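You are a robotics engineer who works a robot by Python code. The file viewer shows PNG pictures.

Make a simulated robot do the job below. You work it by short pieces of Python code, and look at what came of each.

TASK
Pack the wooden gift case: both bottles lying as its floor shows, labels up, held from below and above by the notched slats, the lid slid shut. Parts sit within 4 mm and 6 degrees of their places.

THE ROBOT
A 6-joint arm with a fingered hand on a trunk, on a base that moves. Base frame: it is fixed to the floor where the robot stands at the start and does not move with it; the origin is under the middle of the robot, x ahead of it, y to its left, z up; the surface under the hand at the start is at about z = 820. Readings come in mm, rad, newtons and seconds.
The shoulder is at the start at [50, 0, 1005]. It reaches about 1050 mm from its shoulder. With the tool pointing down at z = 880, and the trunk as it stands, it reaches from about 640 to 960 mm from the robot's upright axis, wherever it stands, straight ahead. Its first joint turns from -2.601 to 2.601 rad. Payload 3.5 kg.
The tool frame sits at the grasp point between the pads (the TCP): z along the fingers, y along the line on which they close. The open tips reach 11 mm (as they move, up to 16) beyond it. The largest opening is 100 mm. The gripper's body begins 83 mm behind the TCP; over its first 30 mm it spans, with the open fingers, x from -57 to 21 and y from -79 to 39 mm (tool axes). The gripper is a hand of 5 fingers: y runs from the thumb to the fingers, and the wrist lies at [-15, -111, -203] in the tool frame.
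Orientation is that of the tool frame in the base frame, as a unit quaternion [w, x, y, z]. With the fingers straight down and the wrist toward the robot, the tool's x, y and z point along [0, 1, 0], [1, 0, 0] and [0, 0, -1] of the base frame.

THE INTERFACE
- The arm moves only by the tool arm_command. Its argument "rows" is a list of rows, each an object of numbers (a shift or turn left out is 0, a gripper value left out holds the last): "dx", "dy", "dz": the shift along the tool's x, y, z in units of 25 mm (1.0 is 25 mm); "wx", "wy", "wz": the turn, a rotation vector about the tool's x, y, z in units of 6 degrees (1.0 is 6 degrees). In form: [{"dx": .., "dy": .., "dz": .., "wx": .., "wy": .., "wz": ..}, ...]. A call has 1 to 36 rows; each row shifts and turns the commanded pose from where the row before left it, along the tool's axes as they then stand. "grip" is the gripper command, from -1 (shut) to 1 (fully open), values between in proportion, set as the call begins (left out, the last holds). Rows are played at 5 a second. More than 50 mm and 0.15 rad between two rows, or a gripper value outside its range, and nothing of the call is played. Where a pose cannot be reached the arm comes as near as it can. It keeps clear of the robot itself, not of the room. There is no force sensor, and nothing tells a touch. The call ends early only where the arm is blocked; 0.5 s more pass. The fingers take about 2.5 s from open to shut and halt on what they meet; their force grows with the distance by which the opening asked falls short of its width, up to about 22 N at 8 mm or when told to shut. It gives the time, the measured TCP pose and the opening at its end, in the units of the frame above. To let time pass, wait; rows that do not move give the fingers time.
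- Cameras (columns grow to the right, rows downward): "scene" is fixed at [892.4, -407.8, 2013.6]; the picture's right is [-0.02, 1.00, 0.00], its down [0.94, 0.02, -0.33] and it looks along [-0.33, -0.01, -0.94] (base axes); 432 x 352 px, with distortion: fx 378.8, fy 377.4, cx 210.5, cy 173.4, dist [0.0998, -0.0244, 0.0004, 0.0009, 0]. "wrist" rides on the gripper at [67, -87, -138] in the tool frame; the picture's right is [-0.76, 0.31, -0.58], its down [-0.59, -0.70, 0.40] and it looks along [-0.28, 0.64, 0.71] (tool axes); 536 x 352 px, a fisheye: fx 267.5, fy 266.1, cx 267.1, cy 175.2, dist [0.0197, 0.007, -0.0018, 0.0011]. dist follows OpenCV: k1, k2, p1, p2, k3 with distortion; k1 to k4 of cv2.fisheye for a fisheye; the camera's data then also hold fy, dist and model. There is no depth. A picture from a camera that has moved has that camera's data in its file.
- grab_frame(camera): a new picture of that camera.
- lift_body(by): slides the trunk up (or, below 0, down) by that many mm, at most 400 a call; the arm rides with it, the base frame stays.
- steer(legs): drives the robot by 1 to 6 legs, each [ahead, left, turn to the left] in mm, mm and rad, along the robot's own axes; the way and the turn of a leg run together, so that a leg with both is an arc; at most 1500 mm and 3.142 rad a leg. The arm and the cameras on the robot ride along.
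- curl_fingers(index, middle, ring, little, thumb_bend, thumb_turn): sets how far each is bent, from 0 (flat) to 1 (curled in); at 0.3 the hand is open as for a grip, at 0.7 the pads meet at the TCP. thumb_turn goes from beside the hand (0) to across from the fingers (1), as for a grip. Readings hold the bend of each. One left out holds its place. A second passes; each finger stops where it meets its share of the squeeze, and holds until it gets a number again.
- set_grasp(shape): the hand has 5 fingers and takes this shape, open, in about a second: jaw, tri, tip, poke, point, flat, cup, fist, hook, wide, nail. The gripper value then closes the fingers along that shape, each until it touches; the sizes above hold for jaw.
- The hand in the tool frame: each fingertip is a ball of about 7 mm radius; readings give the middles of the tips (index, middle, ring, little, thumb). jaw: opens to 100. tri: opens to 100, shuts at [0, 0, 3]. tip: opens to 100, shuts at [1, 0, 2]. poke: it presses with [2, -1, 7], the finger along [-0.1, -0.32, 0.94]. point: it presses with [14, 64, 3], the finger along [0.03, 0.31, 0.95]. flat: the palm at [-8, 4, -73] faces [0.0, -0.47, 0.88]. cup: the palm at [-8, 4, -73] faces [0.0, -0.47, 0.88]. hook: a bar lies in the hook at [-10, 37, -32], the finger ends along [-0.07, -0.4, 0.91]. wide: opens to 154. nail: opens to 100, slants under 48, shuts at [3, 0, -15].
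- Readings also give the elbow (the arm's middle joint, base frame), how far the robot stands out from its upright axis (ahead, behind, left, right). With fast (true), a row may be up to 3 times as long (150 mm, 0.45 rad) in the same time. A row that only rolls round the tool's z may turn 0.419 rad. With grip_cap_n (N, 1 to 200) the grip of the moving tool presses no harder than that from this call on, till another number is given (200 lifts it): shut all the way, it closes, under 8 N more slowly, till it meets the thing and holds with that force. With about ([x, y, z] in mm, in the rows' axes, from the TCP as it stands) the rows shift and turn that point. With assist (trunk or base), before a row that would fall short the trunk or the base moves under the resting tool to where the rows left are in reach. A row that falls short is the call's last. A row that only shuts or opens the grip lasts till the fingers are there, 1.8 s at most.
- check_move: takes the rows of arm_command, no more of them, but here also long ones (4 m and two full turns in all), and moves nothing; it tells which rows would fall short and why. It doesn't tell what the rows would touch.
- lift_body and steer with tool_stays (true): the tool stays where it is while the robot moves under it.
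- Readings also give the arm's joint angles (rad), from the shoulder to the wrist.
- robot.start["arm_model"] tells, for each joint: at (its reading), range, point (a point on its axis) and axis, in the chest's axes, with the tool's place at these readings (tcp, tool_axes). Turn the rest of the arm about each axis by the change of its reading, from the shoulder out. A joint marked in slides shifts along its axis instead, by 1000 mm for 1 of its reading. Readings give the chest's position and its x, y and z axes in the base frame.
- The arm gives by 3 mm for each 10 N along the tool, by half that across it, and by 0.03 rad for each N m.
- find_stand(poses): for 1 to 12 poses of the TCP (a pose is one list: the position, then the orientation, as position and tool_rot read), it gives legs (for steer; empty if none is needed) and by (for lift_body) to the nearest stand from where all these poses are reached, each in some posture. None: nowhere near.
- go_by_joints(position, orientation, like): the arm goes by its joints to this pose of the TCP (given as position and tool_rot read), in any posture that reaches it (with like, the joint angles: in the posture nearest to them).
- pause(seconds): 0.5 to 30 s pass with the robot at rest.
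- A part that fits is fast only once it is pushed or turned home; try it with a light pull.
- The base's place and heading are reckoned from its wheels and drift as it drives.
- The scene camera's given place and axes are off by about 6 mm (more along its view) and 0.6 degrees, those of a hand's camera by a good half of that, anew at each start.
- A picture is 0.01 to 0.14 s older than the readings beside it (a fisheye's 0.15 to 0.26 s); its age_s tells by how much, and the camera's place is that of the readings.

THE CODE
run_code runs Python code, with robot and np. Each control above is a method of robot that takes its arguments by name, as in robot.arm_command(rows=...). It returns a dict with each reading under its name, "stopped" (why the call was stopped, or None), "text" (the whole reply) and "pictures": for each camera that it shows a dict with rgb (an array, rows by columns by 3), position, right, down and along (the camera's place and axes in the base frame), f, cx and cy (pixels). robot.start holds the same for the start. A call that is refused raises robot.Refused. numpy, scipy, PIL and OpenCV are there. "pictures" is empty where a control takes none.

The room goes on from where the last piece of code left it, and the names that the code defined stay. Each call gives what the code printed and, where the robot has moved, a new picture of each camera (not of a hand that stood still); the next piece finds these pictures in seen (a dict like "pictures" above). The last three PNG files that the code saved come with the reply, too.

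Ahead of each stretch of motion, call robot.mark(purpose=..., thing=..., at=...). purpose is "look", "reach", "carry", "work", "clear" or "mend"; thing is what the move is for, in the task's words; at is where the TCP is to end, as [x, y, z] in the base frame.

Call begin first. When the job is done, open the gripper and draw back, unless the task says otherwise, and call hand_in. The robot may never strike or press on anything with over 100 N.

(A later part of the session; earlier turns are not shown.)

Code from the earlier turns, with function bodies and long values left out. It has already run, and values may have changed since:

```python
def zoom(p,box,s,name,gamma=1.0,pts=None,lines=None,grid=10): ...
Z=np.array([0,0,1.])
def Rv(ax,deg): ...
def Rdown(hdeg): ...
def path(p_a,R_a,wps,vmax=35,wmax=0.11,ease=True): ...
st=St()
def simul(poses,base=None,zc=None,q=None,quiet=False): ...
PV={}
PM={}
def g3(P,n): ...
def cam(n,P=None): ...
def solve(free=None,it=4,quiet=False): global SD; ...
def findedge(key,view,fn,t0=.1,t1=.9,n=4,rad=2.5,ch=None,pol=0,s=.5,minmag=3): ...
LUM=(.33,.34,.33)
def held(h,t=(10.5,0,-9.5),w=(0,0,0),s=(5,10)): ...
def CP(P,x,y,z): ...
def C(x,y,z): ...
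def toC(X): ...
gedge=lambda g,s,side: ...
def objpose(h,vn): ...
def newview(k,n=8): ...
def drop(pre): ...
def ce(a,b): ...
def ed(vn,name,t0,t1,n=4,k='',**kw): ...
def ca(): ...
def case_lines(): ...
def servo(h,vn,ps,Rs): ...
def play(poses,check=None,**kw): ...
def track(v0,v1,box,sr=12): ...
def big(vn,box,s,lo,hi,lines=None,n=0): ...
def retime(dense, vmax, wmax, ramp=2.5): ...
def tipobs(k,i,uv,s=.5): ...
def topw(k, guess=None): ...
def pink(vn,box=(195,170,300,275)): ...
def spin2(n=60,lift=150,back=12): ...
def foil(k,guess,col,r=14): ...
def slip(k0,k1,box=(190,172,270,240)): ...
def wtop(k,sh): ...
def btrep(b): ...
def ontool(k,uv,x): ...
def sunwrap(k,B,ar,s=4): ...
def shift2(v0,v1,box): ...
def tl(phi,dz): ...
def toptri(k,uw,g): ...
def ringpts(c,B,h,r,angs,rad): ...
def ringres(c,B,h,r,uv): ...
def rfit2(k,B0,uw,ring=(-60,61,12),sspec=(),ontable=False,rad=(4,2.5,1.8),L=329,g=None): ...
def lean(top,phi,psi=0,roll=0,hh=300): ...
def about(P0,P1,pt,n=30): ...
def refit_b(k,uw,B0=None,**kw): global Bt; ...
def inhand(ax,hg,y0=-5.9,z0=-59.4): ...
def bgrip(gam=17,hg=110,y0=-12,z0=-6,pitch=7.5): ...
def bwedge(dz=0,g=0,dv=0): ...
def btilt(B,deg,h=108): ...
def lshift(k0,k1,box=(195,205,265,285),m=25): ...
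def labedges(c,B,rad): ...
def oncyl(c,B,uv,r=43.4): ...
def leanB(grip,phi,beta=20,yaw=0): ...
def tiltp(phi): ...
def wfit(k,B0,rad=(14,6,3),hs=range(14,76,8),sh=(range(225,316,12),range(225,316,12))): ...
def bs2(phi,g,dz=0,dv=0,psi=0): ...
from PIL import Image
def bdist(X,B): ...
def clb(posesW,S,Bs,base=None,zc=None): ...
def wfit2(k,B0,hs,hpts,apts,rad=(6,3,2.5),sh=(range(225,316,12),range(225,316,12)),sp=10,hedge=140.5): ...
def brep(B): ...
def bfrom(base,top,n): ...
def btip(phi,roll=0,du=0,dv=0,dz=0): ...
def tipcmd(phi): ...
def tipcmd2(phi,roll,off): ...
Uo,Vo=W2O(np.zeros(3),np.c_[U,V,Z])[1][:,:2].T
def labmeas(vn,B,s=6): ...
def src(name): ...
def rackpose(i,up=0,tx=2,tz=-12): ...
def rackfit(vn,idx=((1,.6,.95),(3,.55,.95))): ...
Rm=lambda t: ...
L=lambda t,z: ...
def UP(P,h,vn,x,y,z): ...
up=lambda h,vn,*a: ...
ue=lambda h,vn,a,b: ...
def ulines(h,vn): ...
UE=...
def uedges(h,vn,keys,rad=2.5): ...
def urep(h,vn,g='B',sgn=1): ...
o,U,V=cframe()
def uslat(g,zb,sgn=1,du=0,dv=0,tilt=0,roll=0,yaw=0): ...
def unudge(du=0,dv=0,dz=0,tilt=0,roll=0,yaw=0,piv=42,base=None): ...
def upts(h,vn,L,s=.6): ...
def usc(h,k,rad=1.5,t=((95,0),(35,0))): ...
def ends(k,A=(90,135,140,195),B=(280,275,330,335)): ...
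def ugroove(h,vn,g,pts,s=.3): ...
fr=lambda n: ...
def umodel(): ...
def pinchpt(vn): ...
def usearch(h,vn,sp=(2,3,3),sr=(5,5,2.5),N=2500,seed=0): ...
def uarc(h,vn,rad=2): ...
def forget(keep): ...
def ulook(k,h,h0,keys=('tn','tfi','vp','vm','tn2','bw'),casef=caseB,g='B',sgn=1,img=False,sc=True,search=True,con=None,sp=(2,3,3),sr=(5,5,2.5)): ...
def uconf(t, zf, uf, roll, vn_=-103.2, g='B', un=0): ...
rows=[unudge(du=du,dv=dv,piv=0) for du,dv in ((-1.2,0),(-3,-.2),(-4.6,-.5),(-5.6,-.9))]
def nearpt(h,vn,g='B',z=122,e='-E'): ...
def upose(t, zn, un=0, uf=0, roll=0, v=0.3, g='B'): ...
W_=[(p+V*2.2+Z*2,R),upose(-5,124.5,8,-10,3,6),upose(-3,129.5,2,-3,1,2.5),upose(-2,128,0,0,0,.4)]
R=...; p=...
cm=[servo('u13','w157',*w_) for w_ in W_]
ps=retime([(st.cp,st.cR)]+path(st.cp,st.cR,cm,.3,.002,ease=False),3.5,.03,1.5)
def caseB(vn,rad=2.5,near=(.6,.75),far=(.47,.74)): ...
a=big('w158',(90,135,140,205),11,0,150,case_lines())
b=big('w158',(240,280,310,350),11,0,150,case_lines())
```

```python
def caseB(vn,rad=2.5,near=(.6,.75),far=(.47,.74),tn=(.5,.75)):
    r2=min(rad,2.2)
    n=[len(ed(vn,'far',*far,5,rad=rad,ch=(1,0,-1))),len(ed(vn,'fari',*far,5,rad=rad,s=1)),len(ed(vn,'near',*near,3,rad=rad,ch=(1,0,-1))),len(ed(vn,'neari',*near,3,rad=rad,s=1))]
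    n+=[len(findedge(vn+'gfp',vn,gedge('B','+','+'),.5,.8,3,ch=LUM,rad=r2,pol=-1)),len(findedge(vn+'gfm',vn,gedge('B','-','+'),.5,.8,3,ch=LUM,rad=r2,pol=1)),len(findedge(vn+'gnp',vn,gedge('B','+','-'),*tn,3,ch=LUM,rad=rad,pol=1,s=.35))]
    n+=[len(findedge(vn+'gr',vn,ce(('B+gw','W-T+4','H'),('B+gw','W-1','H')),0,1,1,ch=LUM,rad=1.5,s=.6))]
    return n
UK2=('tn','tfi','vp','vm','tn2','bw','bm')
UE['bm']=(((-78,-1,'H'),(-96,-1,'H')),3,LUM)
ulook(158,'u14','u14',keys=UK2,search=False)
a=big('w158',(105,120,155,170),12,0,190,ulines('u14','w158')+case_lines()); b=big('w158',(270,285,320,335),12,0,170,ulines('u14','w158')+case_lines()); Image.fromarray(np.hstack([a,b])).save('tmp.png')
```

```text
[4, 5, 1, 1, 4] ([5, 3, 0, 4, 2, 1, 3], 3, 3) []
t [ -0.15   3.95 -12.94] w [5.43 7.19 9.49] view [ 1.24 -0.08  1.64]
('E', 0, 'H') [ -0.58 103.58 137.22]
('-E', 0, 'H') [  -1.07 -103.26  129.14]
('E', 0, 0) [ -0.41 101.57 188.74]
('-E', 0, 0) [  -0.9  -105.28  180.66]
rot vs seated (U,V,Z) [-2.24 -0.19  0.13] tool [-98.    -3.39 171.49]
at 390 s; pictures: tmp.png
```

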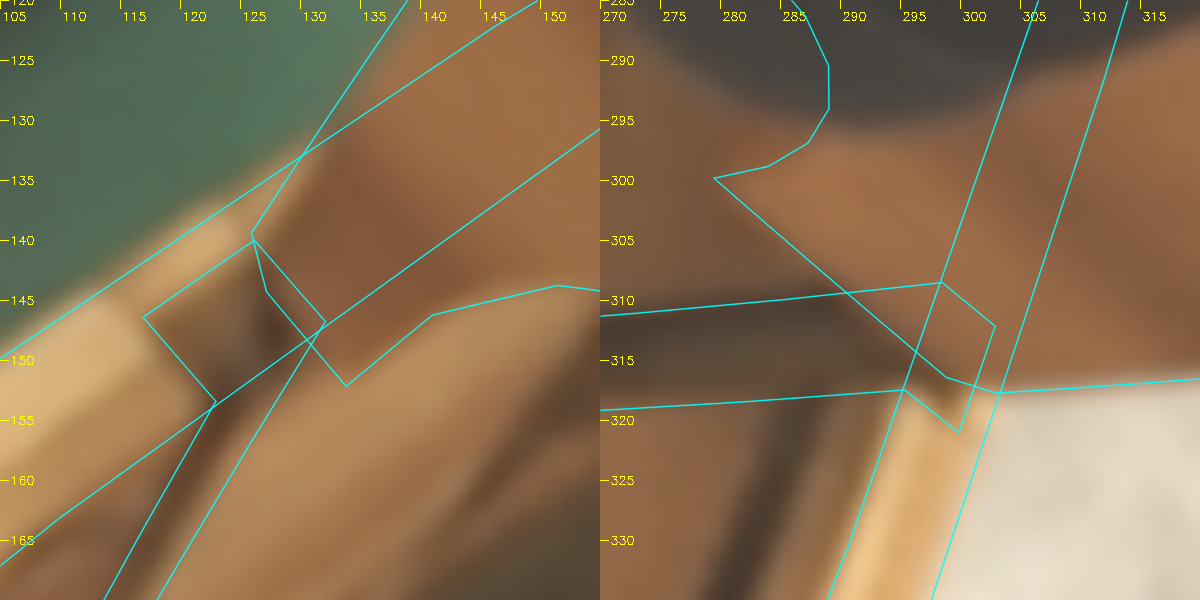

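```python
ulook(158,'u14','u14',keys=UK2,search=False,casef=caseB)
T_=servo('u14','w158',*upose(-1.7,124.6,0,0,0,.3)); print((T_[0]-st.cp)@np.c_[Uo,Vo,Z])
robot.mark(purpose='carry',thing='upper notched slat',at=(T_[0]-66*Z).tolist())
Tm=(T_[0]+Z*2.5,T_[1])
play([(st.cp*.4+Tm[0]*.6,Tm[1]),Tm,(T_[0]+Z*.8,T_[1]),T_],check=False)
newview(159); print(track('w158','w159',(152,98,168,116),6),track('w158','w159',(334,298,350,314),6))
ulook(159,'u15','u14',keys=UK2,search=False,casef=caseB)
ends(159,(105,115,155,175),(275,280,325,340))
```

```text
[4, 5, 1, 1, 3, 3, 3, 1] ([5, 3, 0, 4, 2, 1, 3], 3, 3) []
t [ -0.16   3.83 -13.12] w [5.44 7.25 9.42] view [0.85 0.06 1.86]
('E', 0, 'H') [ -0.59 103.2  137.76]
('-E', 0, 'H') [  -0.75 -103.63  129.39]
('E', 0, 0) [ -0.44 101.12 189.27]
('-E', 0, 0) [  -0.6  -105.72  180.91]
rot vs seated (U,V,Z) [-2.32 -0.16  0.04] tool [-97.99  -3.8  171.71]
[ 0.56  0.93 -5.86]
t 391.5 stopped None pos [ 456.2 -655.4  985.6] err [-2.58  0.23  0.31] rot err deg [ 0.36 -0.09 -0.07] gap 5.8
 q [1.295, 1.524, 0.0, 0.168, -0.716, -1.295, 1.168] chest [-79.7, -178.9, 1208.8] base [-80.5, -175.6, 0.665]
 tips [[7.6, 13.1, 2.4], [-12.1, 10.0, 4.3], [-23.4, -21.8, -48.6], [-32.7, -19.5, -56.1], [2.4, -7.3, 0.5]] bend [0.66, 0.67, 0.99, 1.0, 0.69, 1.0]
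(0.25, 0.25, 1.0) (0.0, 0.0, 1.0)
[4, 4, 1, 1, 3, 3, 3, 1] ([4, 3, 1, 4, 2, 1, 3], 5, 3) []
t [ -0.04   4.5  -12.19] w [5.69 6.8  9.73] view [0.65 0.33 0.67]
('E', 0, 'H') [ -0.63 102.96 128.26]
('-E', 0, 'H') [   0.   -104.01  124.91]
('E', 0, 0) [ -1.   102.13 179.81]
('-E', 0, 0) [  -0.37 -104.85  176.46]
rot vs seated (U,V,Z) [-0.93  0.41 -0.17] tool [-97.34  -3.22 165.68]
at 391 s; pictures: scene, wrist, tmp.png
```

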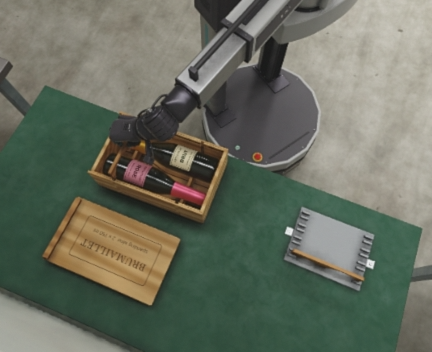

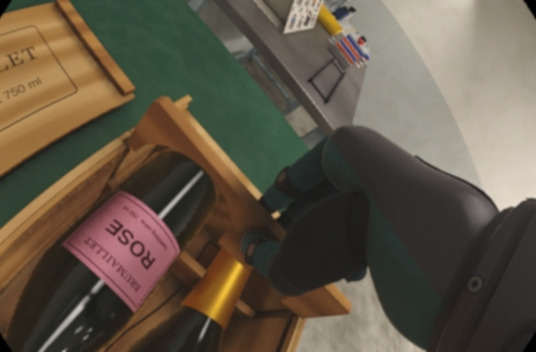

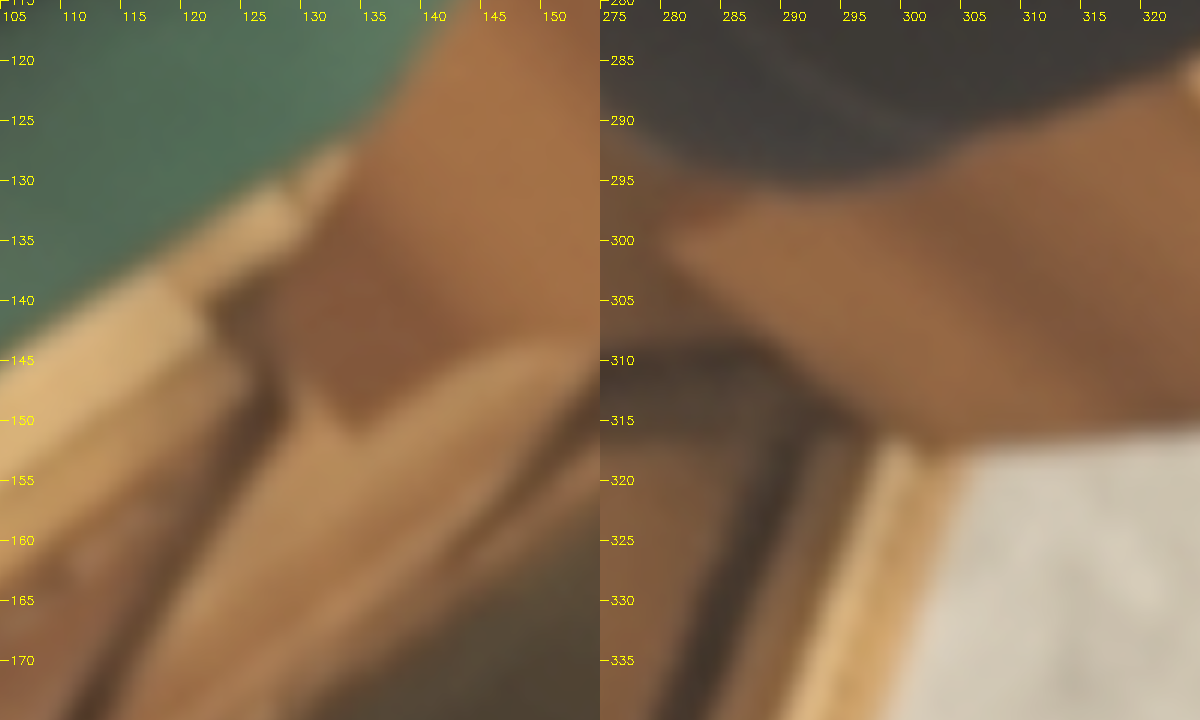

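```python
def uavg(h,hs):
    held(h,np.mean([g3(PV,x+'t') for x in hs],0),np.mean([g3(PV,x+'w') for x in hs],0))
uavg('ua',['u14','u15'])
def ufix(k,h,casef=None,g='B',sgn=1):
    vn='w%d'%k; pv='w%d'%(k-1); forget(['none']); casef=caseB if casef is None else casef
    for a in 'xyz': PV[vn+'t'+a]=PM[vn+'t'+a]+PV[pv+'t'+a]-PM[pv+'t'+a]
    for rr in (3,2): nc=casef(vn,rr); solve(lambda n:n.startswith(vn),quiet=True,it=2)
    print(nc,g3(PV,vn+'t')); urep(h,vn,g,sgn)
def slipB(k,k0=158): 
    d=[track('w%d'%k0,'w%d'%k,b,8) for b in ((156,100,172,118),(334,298,350,314))]; print('slip',d); return d
play([unudge(.22,.55,0,yaw=.26),unudge(.22,.55,-1.5,yaw=.26),unudge(.22,.55,-4,yaw=.26)],check=False)
newview(160); slipB(160); ufix(160,'ua'); ends(160,(105,115,155,175),(275,280,325,340))
```

```text
t 392.4 stopped None pos [ 457.1 -656.5  980.9] err [-2.27 -0.91 -0.39] rot err deg [ 0.16 -0.05  0.14] gap 5.8
 q [1.293, 1.517, 0.0, 0.168, -0.719, -1.285, 1.171] chest [-79.7, -178.9, 1208.8] base [-80.5, -175.6, 0.665]
 tips [[7.6, 13.1, 2.4], [-12.1, 10.0, 4.3], [-23.4, -21.8, -48.6], [-32.7, -19.5, -56.1], [2.4, -7.3, 0.5]] bend [0.66, 0.67, 0.99, 1.0, 0.69, 1.0]
slip [(-0.5, 0.5, 1.0), (0.0, -0.5, 1.0)]
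[4, 4, 1, 1, 3, 3, 3, 1] [-0.1   0.44  2.23]
('E', 0, 'H') [  0.5  103.62 125.97]
('-E', 0, 'H') [  -0.75 -103.34  121.74]
('E', 0, 0) [  0.38 102.56 177.52]
('-E', 0, 0) [  -0.88 -104.39  173.29]
rot vs seated (U,V,Z) [-1.17  0.14  0.35] tool [-97.32  -2.72 162.5 ]
at 392 s; pictures: scene, wrist, tmp.png
```

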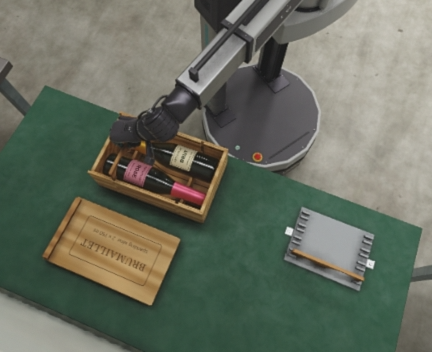

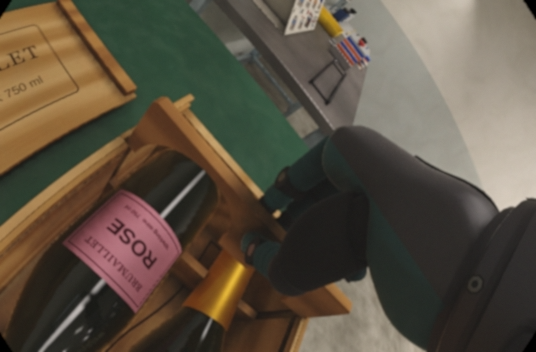

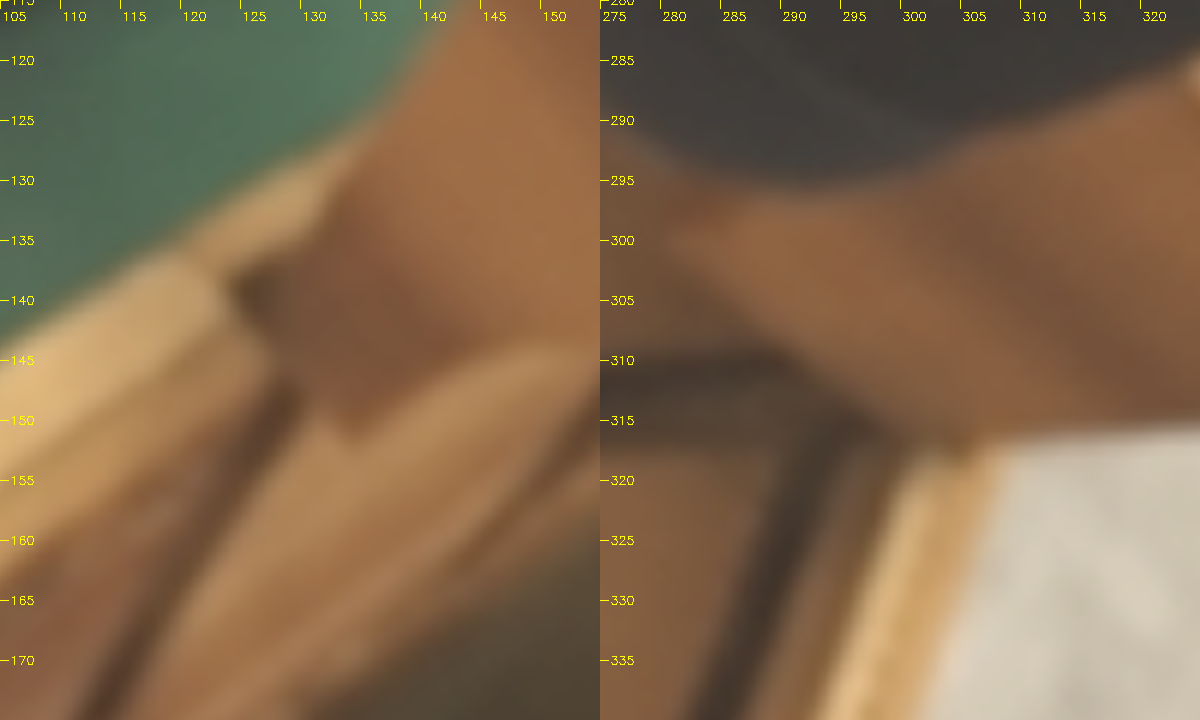

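```python
play([unudge(.05,0,.7,yaw=-.1),unudge(.12,.05,.7,yaw=-.31),unudge(.12,.1,-.8,yaw=-.31),unudge(.12,.1,-3.5,yaw=-.31)],check=False)
newview(161); slipB(161); ufix(161,'ua'); ends(161,(105,115,155,175),(275,280,325,340))
```

```text
t 393.4 stopped None pos [ 458.5 -656.3  979.1] err [-1.   -0.79  1.31] rot err deg [ 0.16 -0.05  0.45] gap 5.8
 q [1.293, 1.511, 0.0, 0.168, -0.721, -1.281, 1.175] chest [-79.7, -178.9, 1208.8] base [-80.5, -175.6, 0.665]
 tips [[7.6, 13.1, 2.4], [-12.1, 10.0, 4.3], [-23.4, -21.8, -48.6], [-32.7, -19.5, -56.1], [2.4, -7.3, 0.5]] bend [0.66, 0.67, 0.99, 1.0, 0.69, 1.0]
slip [(0.0, 0.0, 1.0), (0.0, 0.0, 1.0)]
[4, 4, 1, 1, 3, 3, 3, 1] [0.42 0.1  1.72]
('E', 0, 'H') [  0.28 104.53 123.32]
('-E', 0, 'H') [  -0.96 -102.43  118.94]
('E', 0, 0) [  0.17 103.43 174.87]
('-E', 0, 0) [  -1.07 -103.52  170.49]
rot vs seated (U,V,Z) [-1.21  0.12  0.34] tool [-97.53  -1.84 159.77]
at 393 s; pictures: scene, wrist, tmp.png
```

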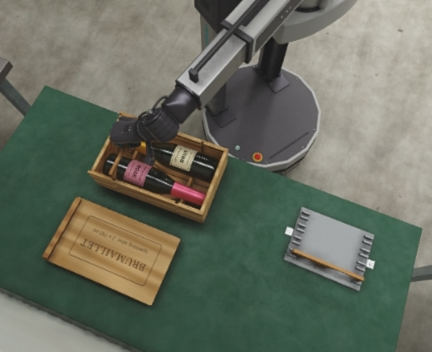

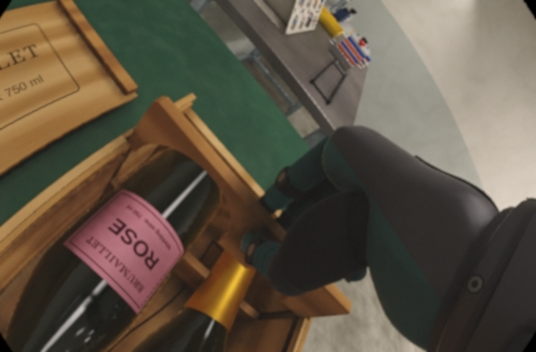

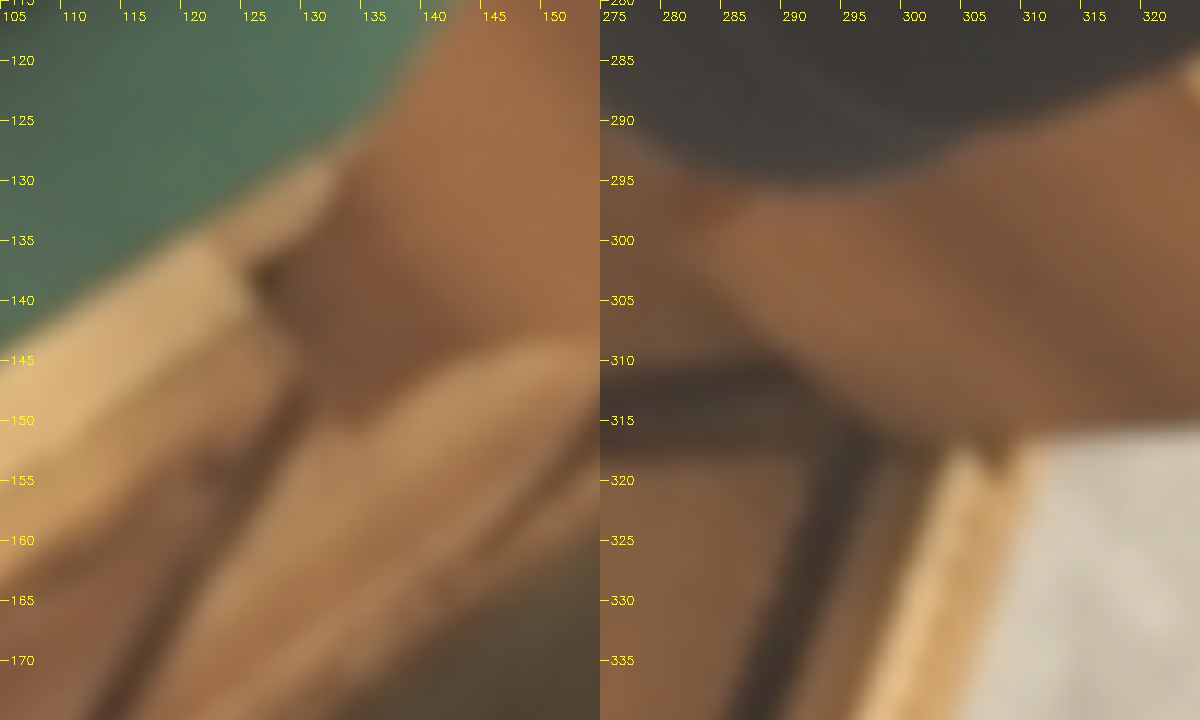

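```python
play([unudge(-.05,-.7,0),unudge(-.05,-.7,-1.5,tilt=.3),unudge(-.05,-.6,-4,tilt=.7)],check=False)
newview(162); slipB(162); ufix(162,'ua'); ends(162,(105,115,155,175),(275,280,325,340))
```

```text
t 394.4 stopped None pos [ 457.3 -657.5  974.8] err [-2.1  -1.97  1.02] rot err deg [-0.14 -0.26  0.43] gap 5.8
 q [1.293, 1.504, 0.0, 0.169, -0.724, -1.281, 1.175] chest [-79.7, -178.9, 1208.8] base [-80.5, -175.6, 0.665]
 tips [[7.6, 13.1, 2.4], [-12.1, 10.0, 4.3], [-23.4, -21.8, -48.6], [-32.7, -19.5, -56.1], [2.4, -7.3, 0.5]] bend [0.66, 0.67, 0.99, 1.0, 0.69, 1.0]
slip [(-0.25, -0.5, 1.0), (0.0, 0.0, 1.0)]
[4, 4, 1, 1, 3, 3, 3, 1] [0.03 1.15 1.24]
('E', 0, 'H') [ -0.21 103.28 117.23]
('-E', 0, 'H') [  -1.41 -103.7   114.64]
('E', 0, 0) [ -0.2  102.64 168.78]
('-E', 0, 0) [  -1.4  -104.34  166.2 ]
rot vs seated (U,V,Z) [-0.72 -0.01  0.33] tool [-97.9   -2.76 154.59]
at 394 s; pictures: scene, wrist, tmp.png
```

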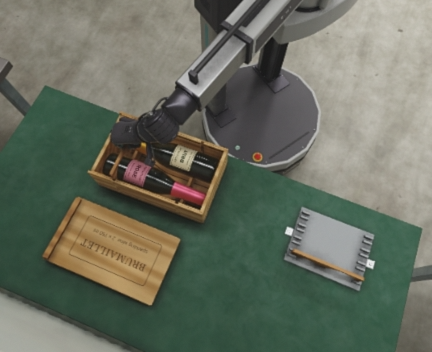

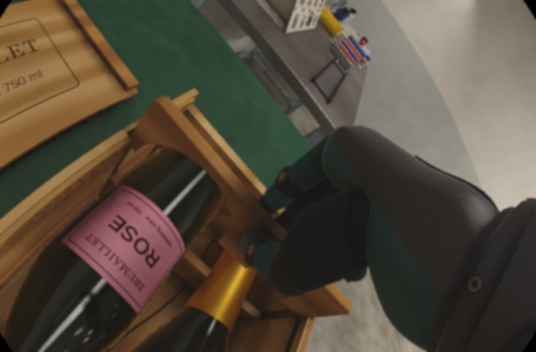

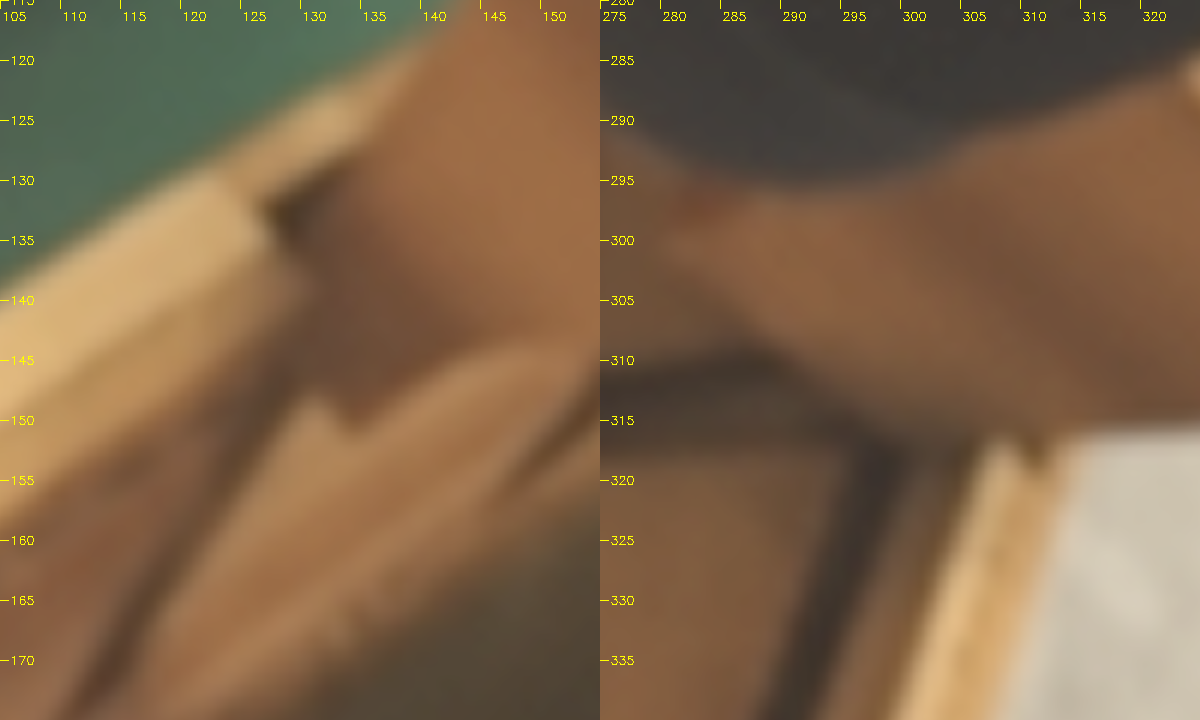

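```python
play([unudge(.3,.2,-1,tilt=.25),unudge(.45,.3,-4,tilt=.5),unudge(.45,.3,-8,tilt=.55),unudge(.45,.3,-12,tilt=.55)],check=False)
newview(163); slipB(163); ufix(163,'ua'); ends(163,(110,105,160,165),(285,280,335,340))
```

```text
t 395.5 stopped None pos [ 457.6 -657.7  960. ] err [-2.61 -2.38 -1.78] rot err deg [-0.39 -0.32  0.31] gap 5.8
 q [1.292, 1.485, 0.0, 0.171, -0.731, -1.272, 1.185] chest [-79.7, -178.9, 1208.8] base [-80.5, -175.6, 0.665]
 tips [[7.6, 13.1, 2.4], [-12.1, 10.0, 4.3], [-23.4, -21.8, -48.6], [-32.7, -19.5, -56.1], [2.4, -7.3, 0.5]] bend [0.66, 0.67, 0.99, 1.0, 0.69, 1.0]
slip [(8.0, 5.0, 0.99), (-2.5, 0.0, 1.0)]
[4, 4, 1, 1, 3, 3, 3, 1] [0.06 0.65 3.8 ]
('E', 0, 'H') [  0.06 103.26 105.17]
('-E', 0, 'H') [  -0.84 -103.73  104.13]
('E', 0, 0) [  0.23 103.   156.73]
('-E', 0, 0) [  -0.67 -104.    155.68]
rot vs seated (U,V,Z) [-0.29 -0.19  0.25] tool [-97.37  -2.5  143.31]
at 396 s; pictures: scene, wrist, tmp.png
```

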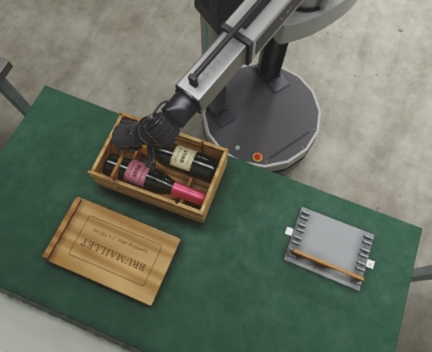

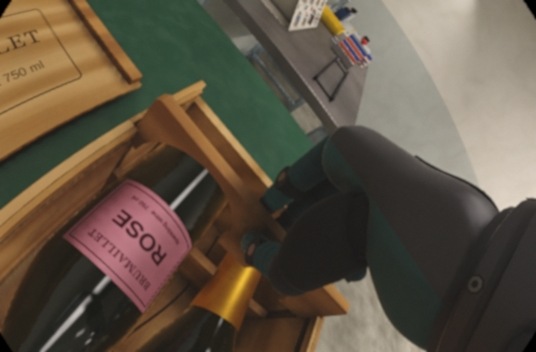

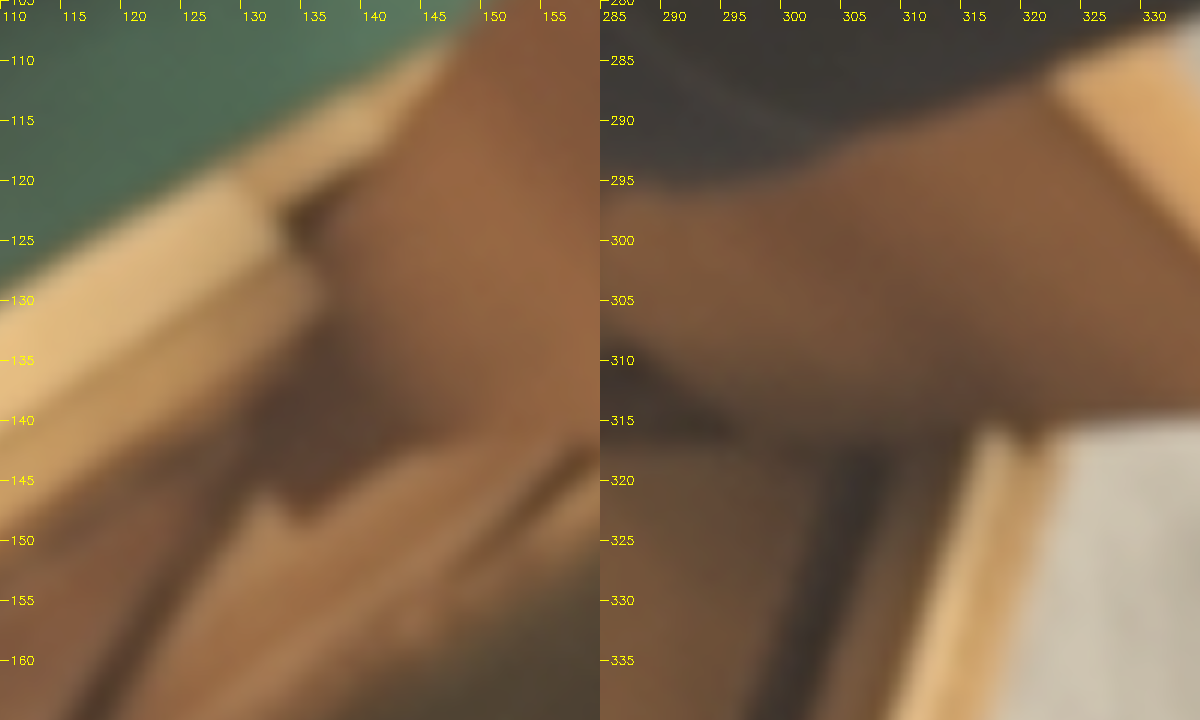

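```python
UE['bp']=(((98.5,-1,'H'),(94.5,-1,'H')),1,LUM)
ulook(163,'u16','ua',keys=('tn','tfi','vp','vm','tn2','bw','bm','bp'),casef=caseB,sp=(1,1,1),sr=(2,2,1))
Lg=[[CP(PV,'B+gw','W-T',z),CP(PV,'B+gw','W-T+4.6',z),CP(PV,'B-gw','W-T+4.6',z),CP(PV,'B-gw','W-T',z)] for z in (107.5,)]
a=big('w163',(110,115,155,165),14,20,150); b=big('w163',(110,115,155,165),14,20,150,ulines('u16','w163')+case_lines()+Lg); Image.fromarray(np.hstack([a,b])).save('tmp.png')
print(track('w162','w163',(128,141,142,153),6))
```

```text
scores [np.float64(67.1), np.float64(67.1), np.float64(67.1), np.float64(67.0), np.float64(67.0), np.float64(67.0)] [  0.3   3.9 -13.4   5.2   8.   10. ] pinch off -0.21
[4, 4, 1, 1, 3, 3, 3, 1] ([4, 3, 2, 3, 2, 1, 2, 1], 4, 3) [('w163near', np.float64(1.4)), ('u16w163vp', np.float64(2.0))]
t [ -0.4    3.84 -13.15] w [4.82 8.44 9.67] view [0.09 0.71 3.77]
('E', 0, 'H') [ -0.02 104.25 108.31]
('-E', 0, 'H') [  -1.09 -102.66  101.98]
('E', 0, 0) [  0.71 102.67 159.83]
('-E', 0, 0) [  -0.36 -104.23  153.51]
rot vs seated (U,V,Z) [-1.75 -0.82  0.28] tool [-97.29  -2.49 143.28]
(1.0, -2.25, 0.98)
at 396 s; pictures: tmp.png
```

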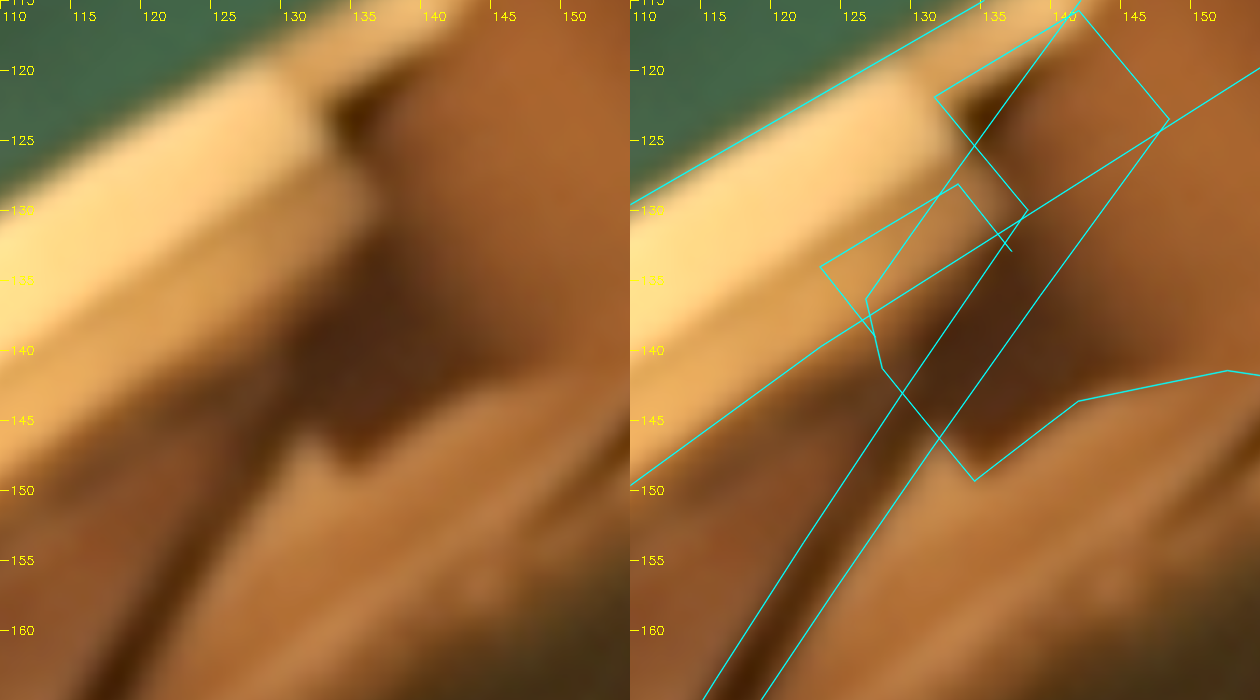

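```python
uavg('ua',['u16'])
def slipB(k,k0=163): 
    d=[track('w%d'%k0,'w%d'%k,b,6) for b in ((129,141,142,153),(332,298,348,314),(140,125,158,146))]; print('slip',d); return d
play([unudge(0,-.2,1.8,tilt=.5,piv=0),unudge(0,-.3,3,tilt=1.35,piv=0),unudge(0,-.3,1,tilt=1.4,piv=0),unudge(0,-.3,-2.5,tilt=1.4,piv=0)],check=False)
newview(164); slipB(164); ufix(164,'ua'); ends(164,(110,105,160,165),(285,280,335,340))
```

```text
t 396.7 stopped None pos [ 456.9 -655.8  959. ] err [-3.02 -0.57 -0.28] rot err deg [-0.13 -0.09  0.32] gap 5.8
 q [1.288, 1.484, 0.0, 0.176, -0.735, -1.295, 1.169] chest [-79.7, -178.9, 1208.8] base [-80.5, -175.6, 0.665]
 tips [[7.6, 13.1, 2.4], [-12.1, 10.0, 4.3], [-23.4, -21.8, -48.6], [-32.7, -19.5, -56.1], [1.9, -5.2, 1.1]] bend [0.66, 0.67, 0.99, 1.0, 0.69, 1.0]
slip [(-1.0, 0.75, 0.92), (1.0, -0.5, 1.0), (-2.0, 1.0, 0.77)]
[4, 4, 1, 1, 3, 2, 2, 1] [1.55 0.29 2.3 ]
('E', 0, 'H') [  0.25 103.7  102.45]
('-E', 0, 'H') [  -0.79 -103.3   101.86]
('E', 0, 0) [  0.86 103.55 154.01]
('-E', 0, 0) [  -0.17 -103.45  153.41]
rot vs seated (U,V,Z) [-0.17 -0.68  0.29] tool [-97.09  -2.02 140.38]
at 397 s; pictures: scene, wrist, tmp.png
```

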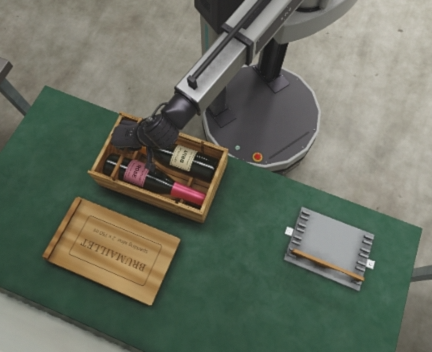

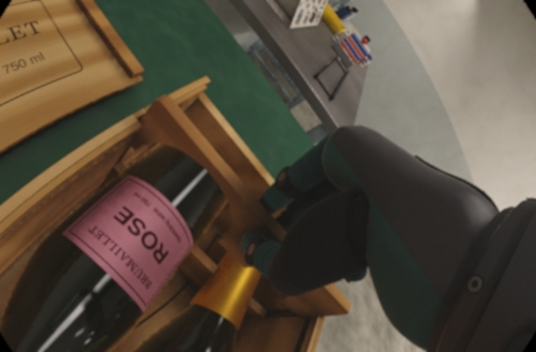

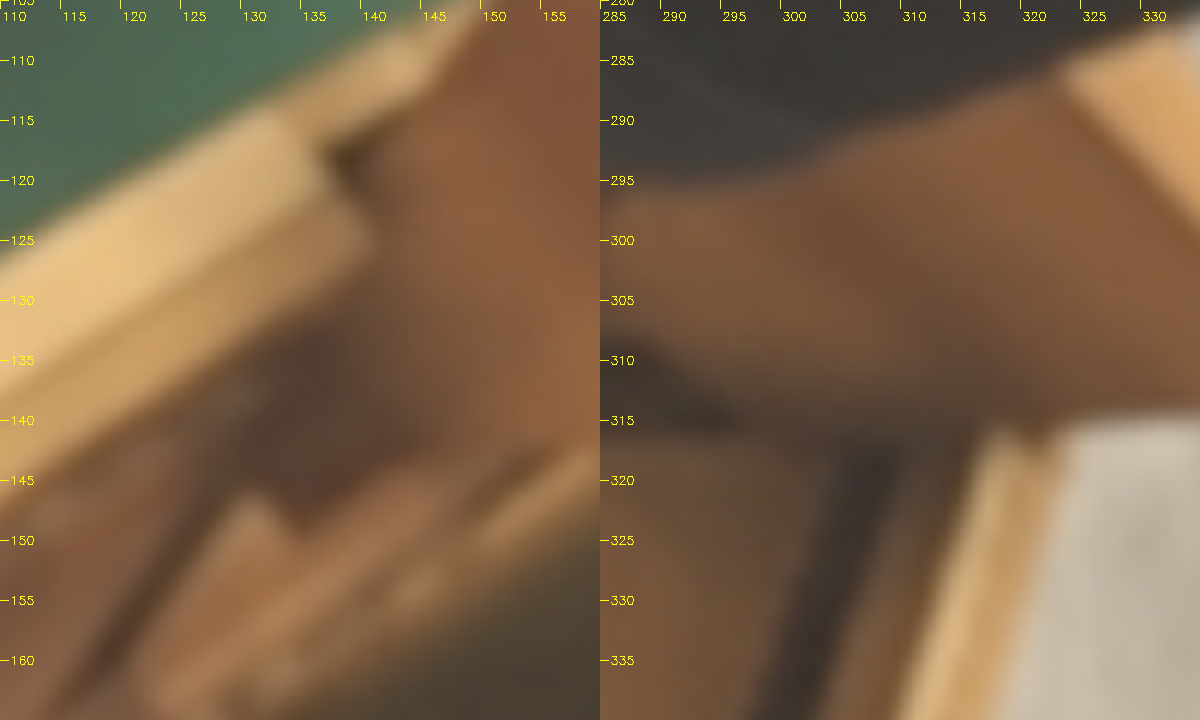

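```python
play([unudge(0,-.1,z) for z in (-2,-6,-11,-16)],check=False)
newview(165)
ulook(165,'u17','ua',keys=('tn','tfi','vp','tn2','bw'),casef=lambda vn,rr:caseB(vn,rr,tn=(.55,.8)),sp=(1,1,1),sr=(2,2,1),img=True)
```

```text
t 397.7 stopped None pos [ 459.2 -656.1  944.9] err [-0.63 -0.9   1.62] rot err deg [-0.24 -0.08  0.33] gap 5.8
 q [1.288, 1.461, 0.0, 0.178, -0.74, -1.279, 1.187] chest [-80.0, -178.8, 1208.8] base [-80.5, -175.6, 0.665]
 tips [[7.6, 13.1, 2.4], [-12.1, 10.0, 4.3], [-23.4, -21.8, -48.6], [-32.7, -19.5, -56.1], [1.9, -5.2, 1.1]] bend [0.66, 0.67, 0.99, 1.0, 0.69, 1.0]
scores [np.float64(67.8), np.float64(67.8), np.float64(67.8), np.float64(67.8), np.float64(67.8), np.float64(67.2)] [ -0.1   4.5 -12.8   4.7   8.3   9.8] pinch off 0.1
[4, 4, 1, 1, 3, 1, 2, 1] ([4, 3, 2, 2, 2], 4, 3) []
t [ -0.33   4.81 -12.39] w [ 5.18 10.3   8.16] view [-0.54 -0.38  2.55]
('E', 0, 'H') [  2.56 105.57  91.12]
('-E', 0, 'H') [  -4.09 -101.21   84.3 ]
('E', 0, 0) [  2.62 103.87 142.65]
('-E', 0, 0) [  -4.04 -102.91  135.83]
rot vs seated (U,V,Z) [-1.89 -0.1   1.84] tool [-97.14  -1.74 126.58]
at 398 s; pictures: scene, wrist, a.png
```

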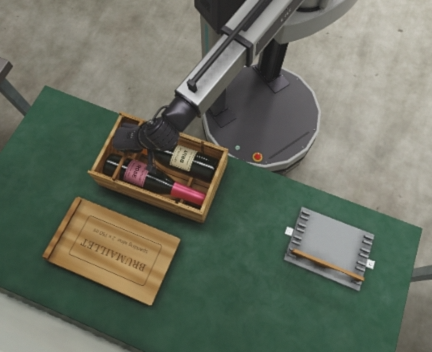

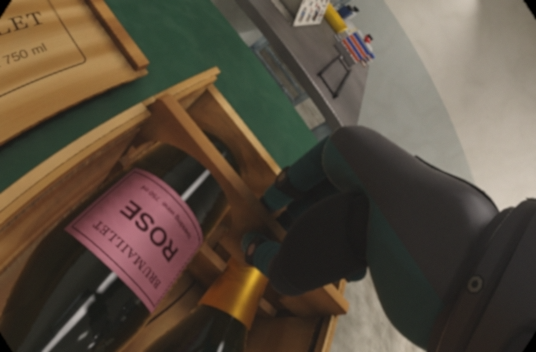

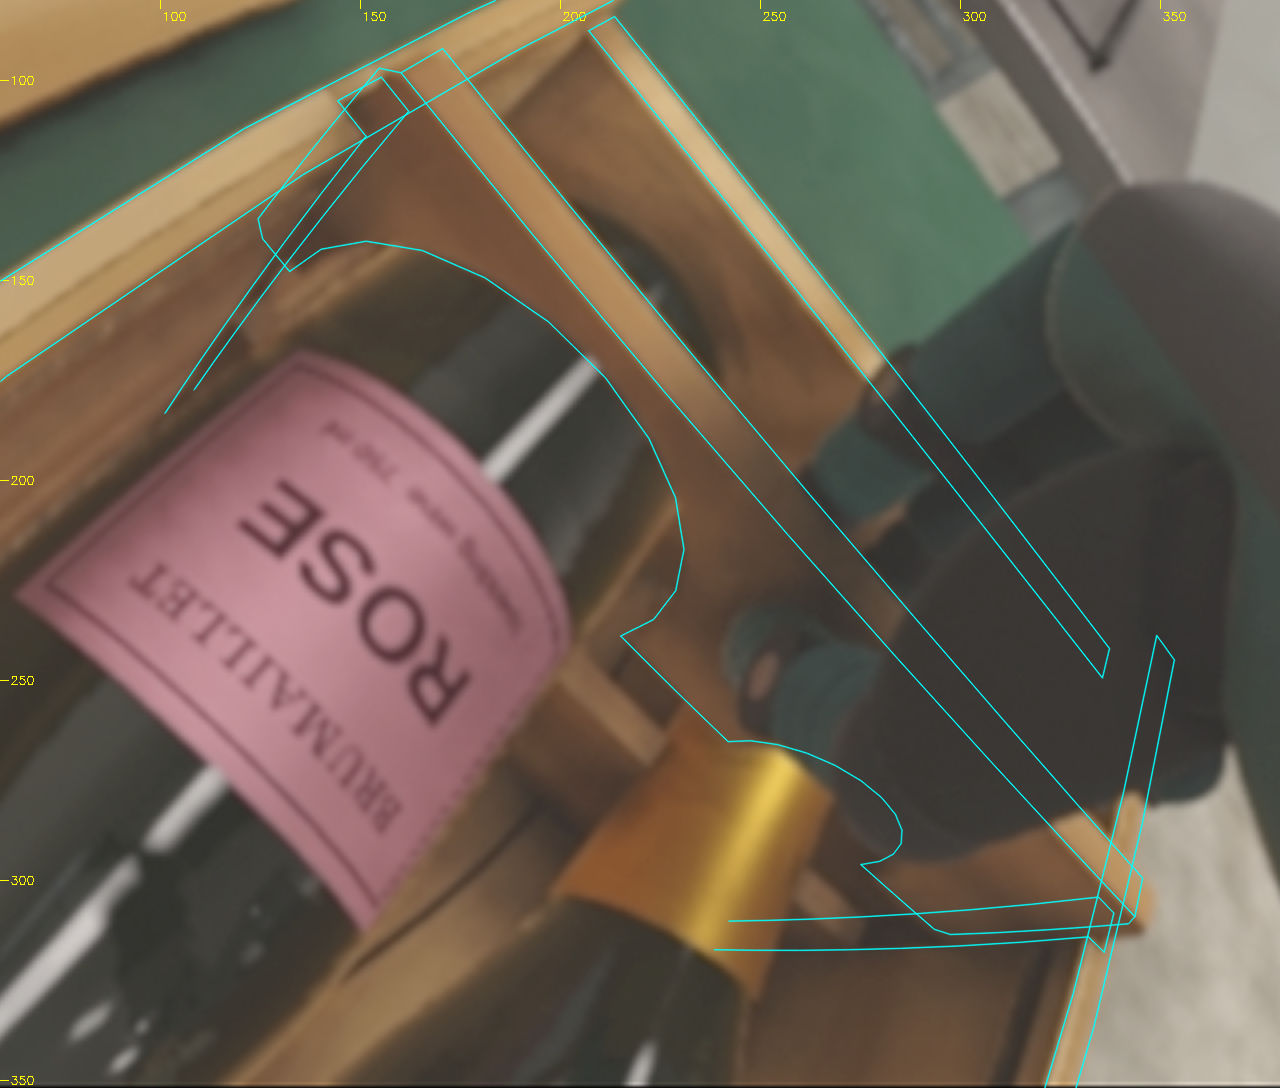

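```python
play([unudge(0,-.2,z) for z in (-2.5,-7,-12,-17)],check=False)
newview(166)
def utr(k0,k,B=((175,118,190,135),(326,286,340,300),(208,236,224,252))): print('slip',[track('w%d'%k0,'w%d'%k,b,6) for b in B])
utr(165,166); held('u18',g3(PV,'uat'),g3(PV,'uaw')); ufix(166,'ua',lambda vn,rr:caseB(vn,rr,tn=(.55,.8))); usearch('u18','w166',(1,1,1),(2,2,1),N=600); urep('u18','w166')
zoom(cam('w166'),(60,60,380,352),4,'a.png',0.7,lines=ulines('u18','w166')+case_lines(),grid=50);
```

```text
t 399.0 stopped None pos [ 457.4 -656.4  927.9] err [-2.24 -1.27  1.62] rot err deg [-0.02  0.01  0.19] gap 6.6
 q [1.288, 1.436, 0.0, 0.182, -0.745, -1.262, 1.206] chest [-80.3, -179.0, 1208.8] base [-80.5, -175.6, 0.665]
 tips [[7.3, 11.4, 2.7], [-12.7, 9.0, 4.2], [-23.4, -21.8, -48.6], [-32.7, -19.5, -56.1], [-0.4, -8.2, 4.5]] bend [0.67, 0.68, 0.99, 1.0, 0.7, 1.0]
slip [(2.0, 2.0, 1.0), (-3.25, 2.25, 0.91), (-1.0, 1.5, 0.51)]
[4, 4, 1, 1, 2, 0, 0, 1] [ 1.22 -0.61  1.65]
('E', 0, 'H') [ -1.5  104.26  70.17]
('-E', 0, 'H') [  -2.23 -102.74   69.74]
('E', 0, 0) [ -0.89 104.15 121.72]
('-E', 0, 0) [  -1.62 -102.85  121.29]
rot vs seated (U,V,Z) [-0.12 -0.68  0.2 ] tool [-98.69  -1.43 108.18]
scores [np.float64(65.3), np.float64(65.3), np.float64(65.3), np.float64(65.3), np.float64(65.3), np.float64(65.3)] [ -0.5   3.4 -12.    5.2  10.    9.6] pinch off -0.61
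('E', 0, 'H') [ -0.56 105.29  71.79]
('-E', 0, 'H') [  -1.73 -101.63   65.89]
('E', 0, 0) [ -0.4  103.82 123.32]
('-E', 0, 0) [  -1.56 -103.1   117.43]
rot vs seated (U,V,Z) [-1.63 -0.19  0.32] tool [-98.69  -1.43 108.18]
at 399 s; pictures: scene, wrist, a.png
```

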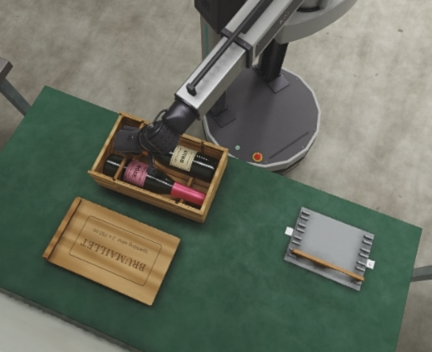

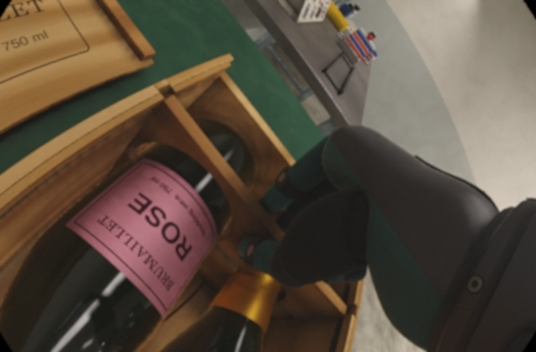

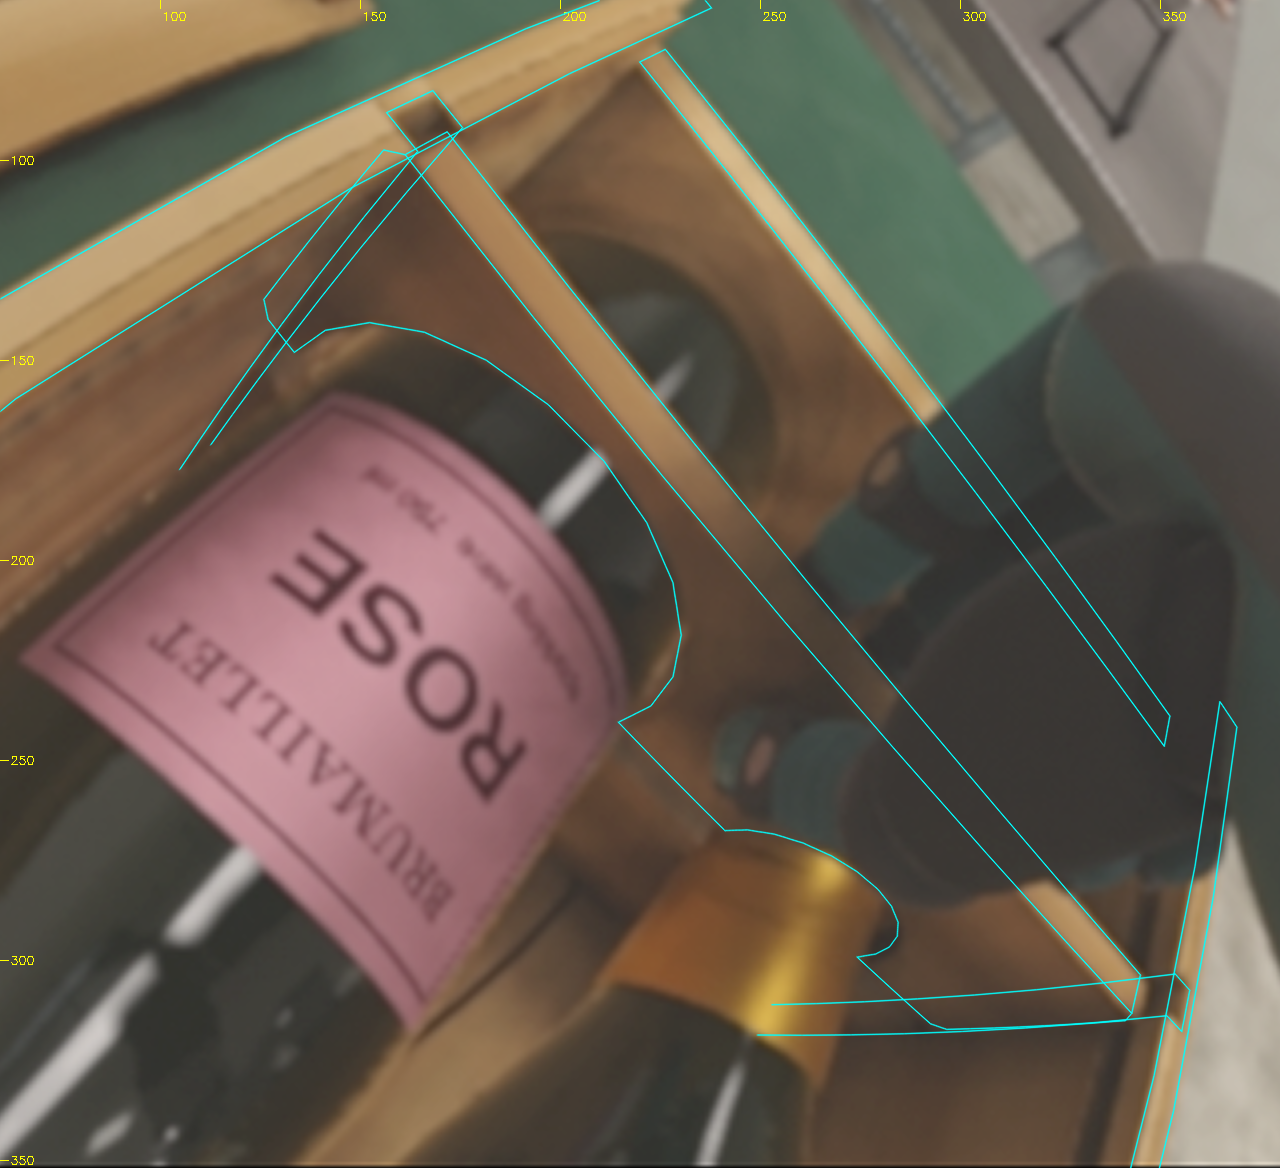

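```python
uavg('ua',['u18'])
play([unudge(.2,-.3,1.8,tilt=.6,piv=0),unudge(.4,-.8,3,tilt=1.6,piv=0),unudge(.4,-1.0,1,tilt=1.7,piv=0),unudge(.4,-1.0,-3,tilt=1.7,piv=0),unudge(.4,-1.0,-7,tilt=1.7,piv=0)],check=False)
newview(167)
def ulow(k,h,h0,casef=lambda vn,rr:caseB(vn,rr,tn=(.55,.8)),g='B',sgn=1):
    held(h,g3(PV,h0+'t'),g3(PV,h0+'w')); ufix(k,h,casef,g,sgn); print('--'); usearch(h,'w%d'%k,(1,1,1.5),(2,2,1),N=600); urep(h,'w%d'%k,g,sgn)
    zoom(cam('w%d'%k),(60,50,380,352),4,'a.png',0.7,lines=ulines(h,'w%d'%k)+case_lines(),grid=50)
ulow(167,'u19','ua')
```

```text
t 400.2 stopped None pos [ 457.5 -656.6  922.4] err [-1.31 -2.15  3.12] rot err deg [-0.23 -0.01 -0.13] gap 6.5
 q [1.285, 1.428, 0.0, 0.188, -0.752, -1.283, 1.197] chest [-79.8, -179.2, 1208.8] base [-80.4, -175.6, 0.665]
 tips [[7.1, 13.6, 2.9], [-11.5, 10.4, 4.2], [-23.4, -21.8, -48.6], [-32.7, -19.5, -56.1], [0.1, -8.0, 2.9]] bend [0.66, 0.67, 0.99, 1.0, 0.7, 1.0]
[4, 4, 1, 1, 3, 0, 0, 1] [ 1.06 -0.34  2.35]
('E', 0, 'H') [ -0.08 103.75  63.36]
('-E', 0, 'H') [  -0.36 -103.25   63.63]
('E', 0, 0) [  0.15 103.82 114.92]
('-E', 0, 0) [  -0.13 -103.18  115.19]
rot vs seated (U,V,Z) [ 0.07 -0.26  0.08] tool [-97.7   -1.82 102.91]
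--
scores [np.float64(66.8), np.float64(66.8), np.float64(66.8), np.float64(66.8), np.float64(66.8), np.float64(65.9)] [ -1.3   4.2 -13.    5.6  10.8  10.3] pinch off -0.34
('E', 0, 'H') [ -1.75 103.93  65.9 ]
('-E', 0, 'H') [   0.55 -103.04   63.43]
('E', 0, 0) [ -1.89 103.32 117.45]
('-E', 0, 0) [   0.41 -103.66  114.98]
rot vs seated (U,V,Z) [-0.68  0.17 -0.64] tool [-97.7   -1.82 102.91]
at 400 s; pictures: scene, wrist, a.png
```

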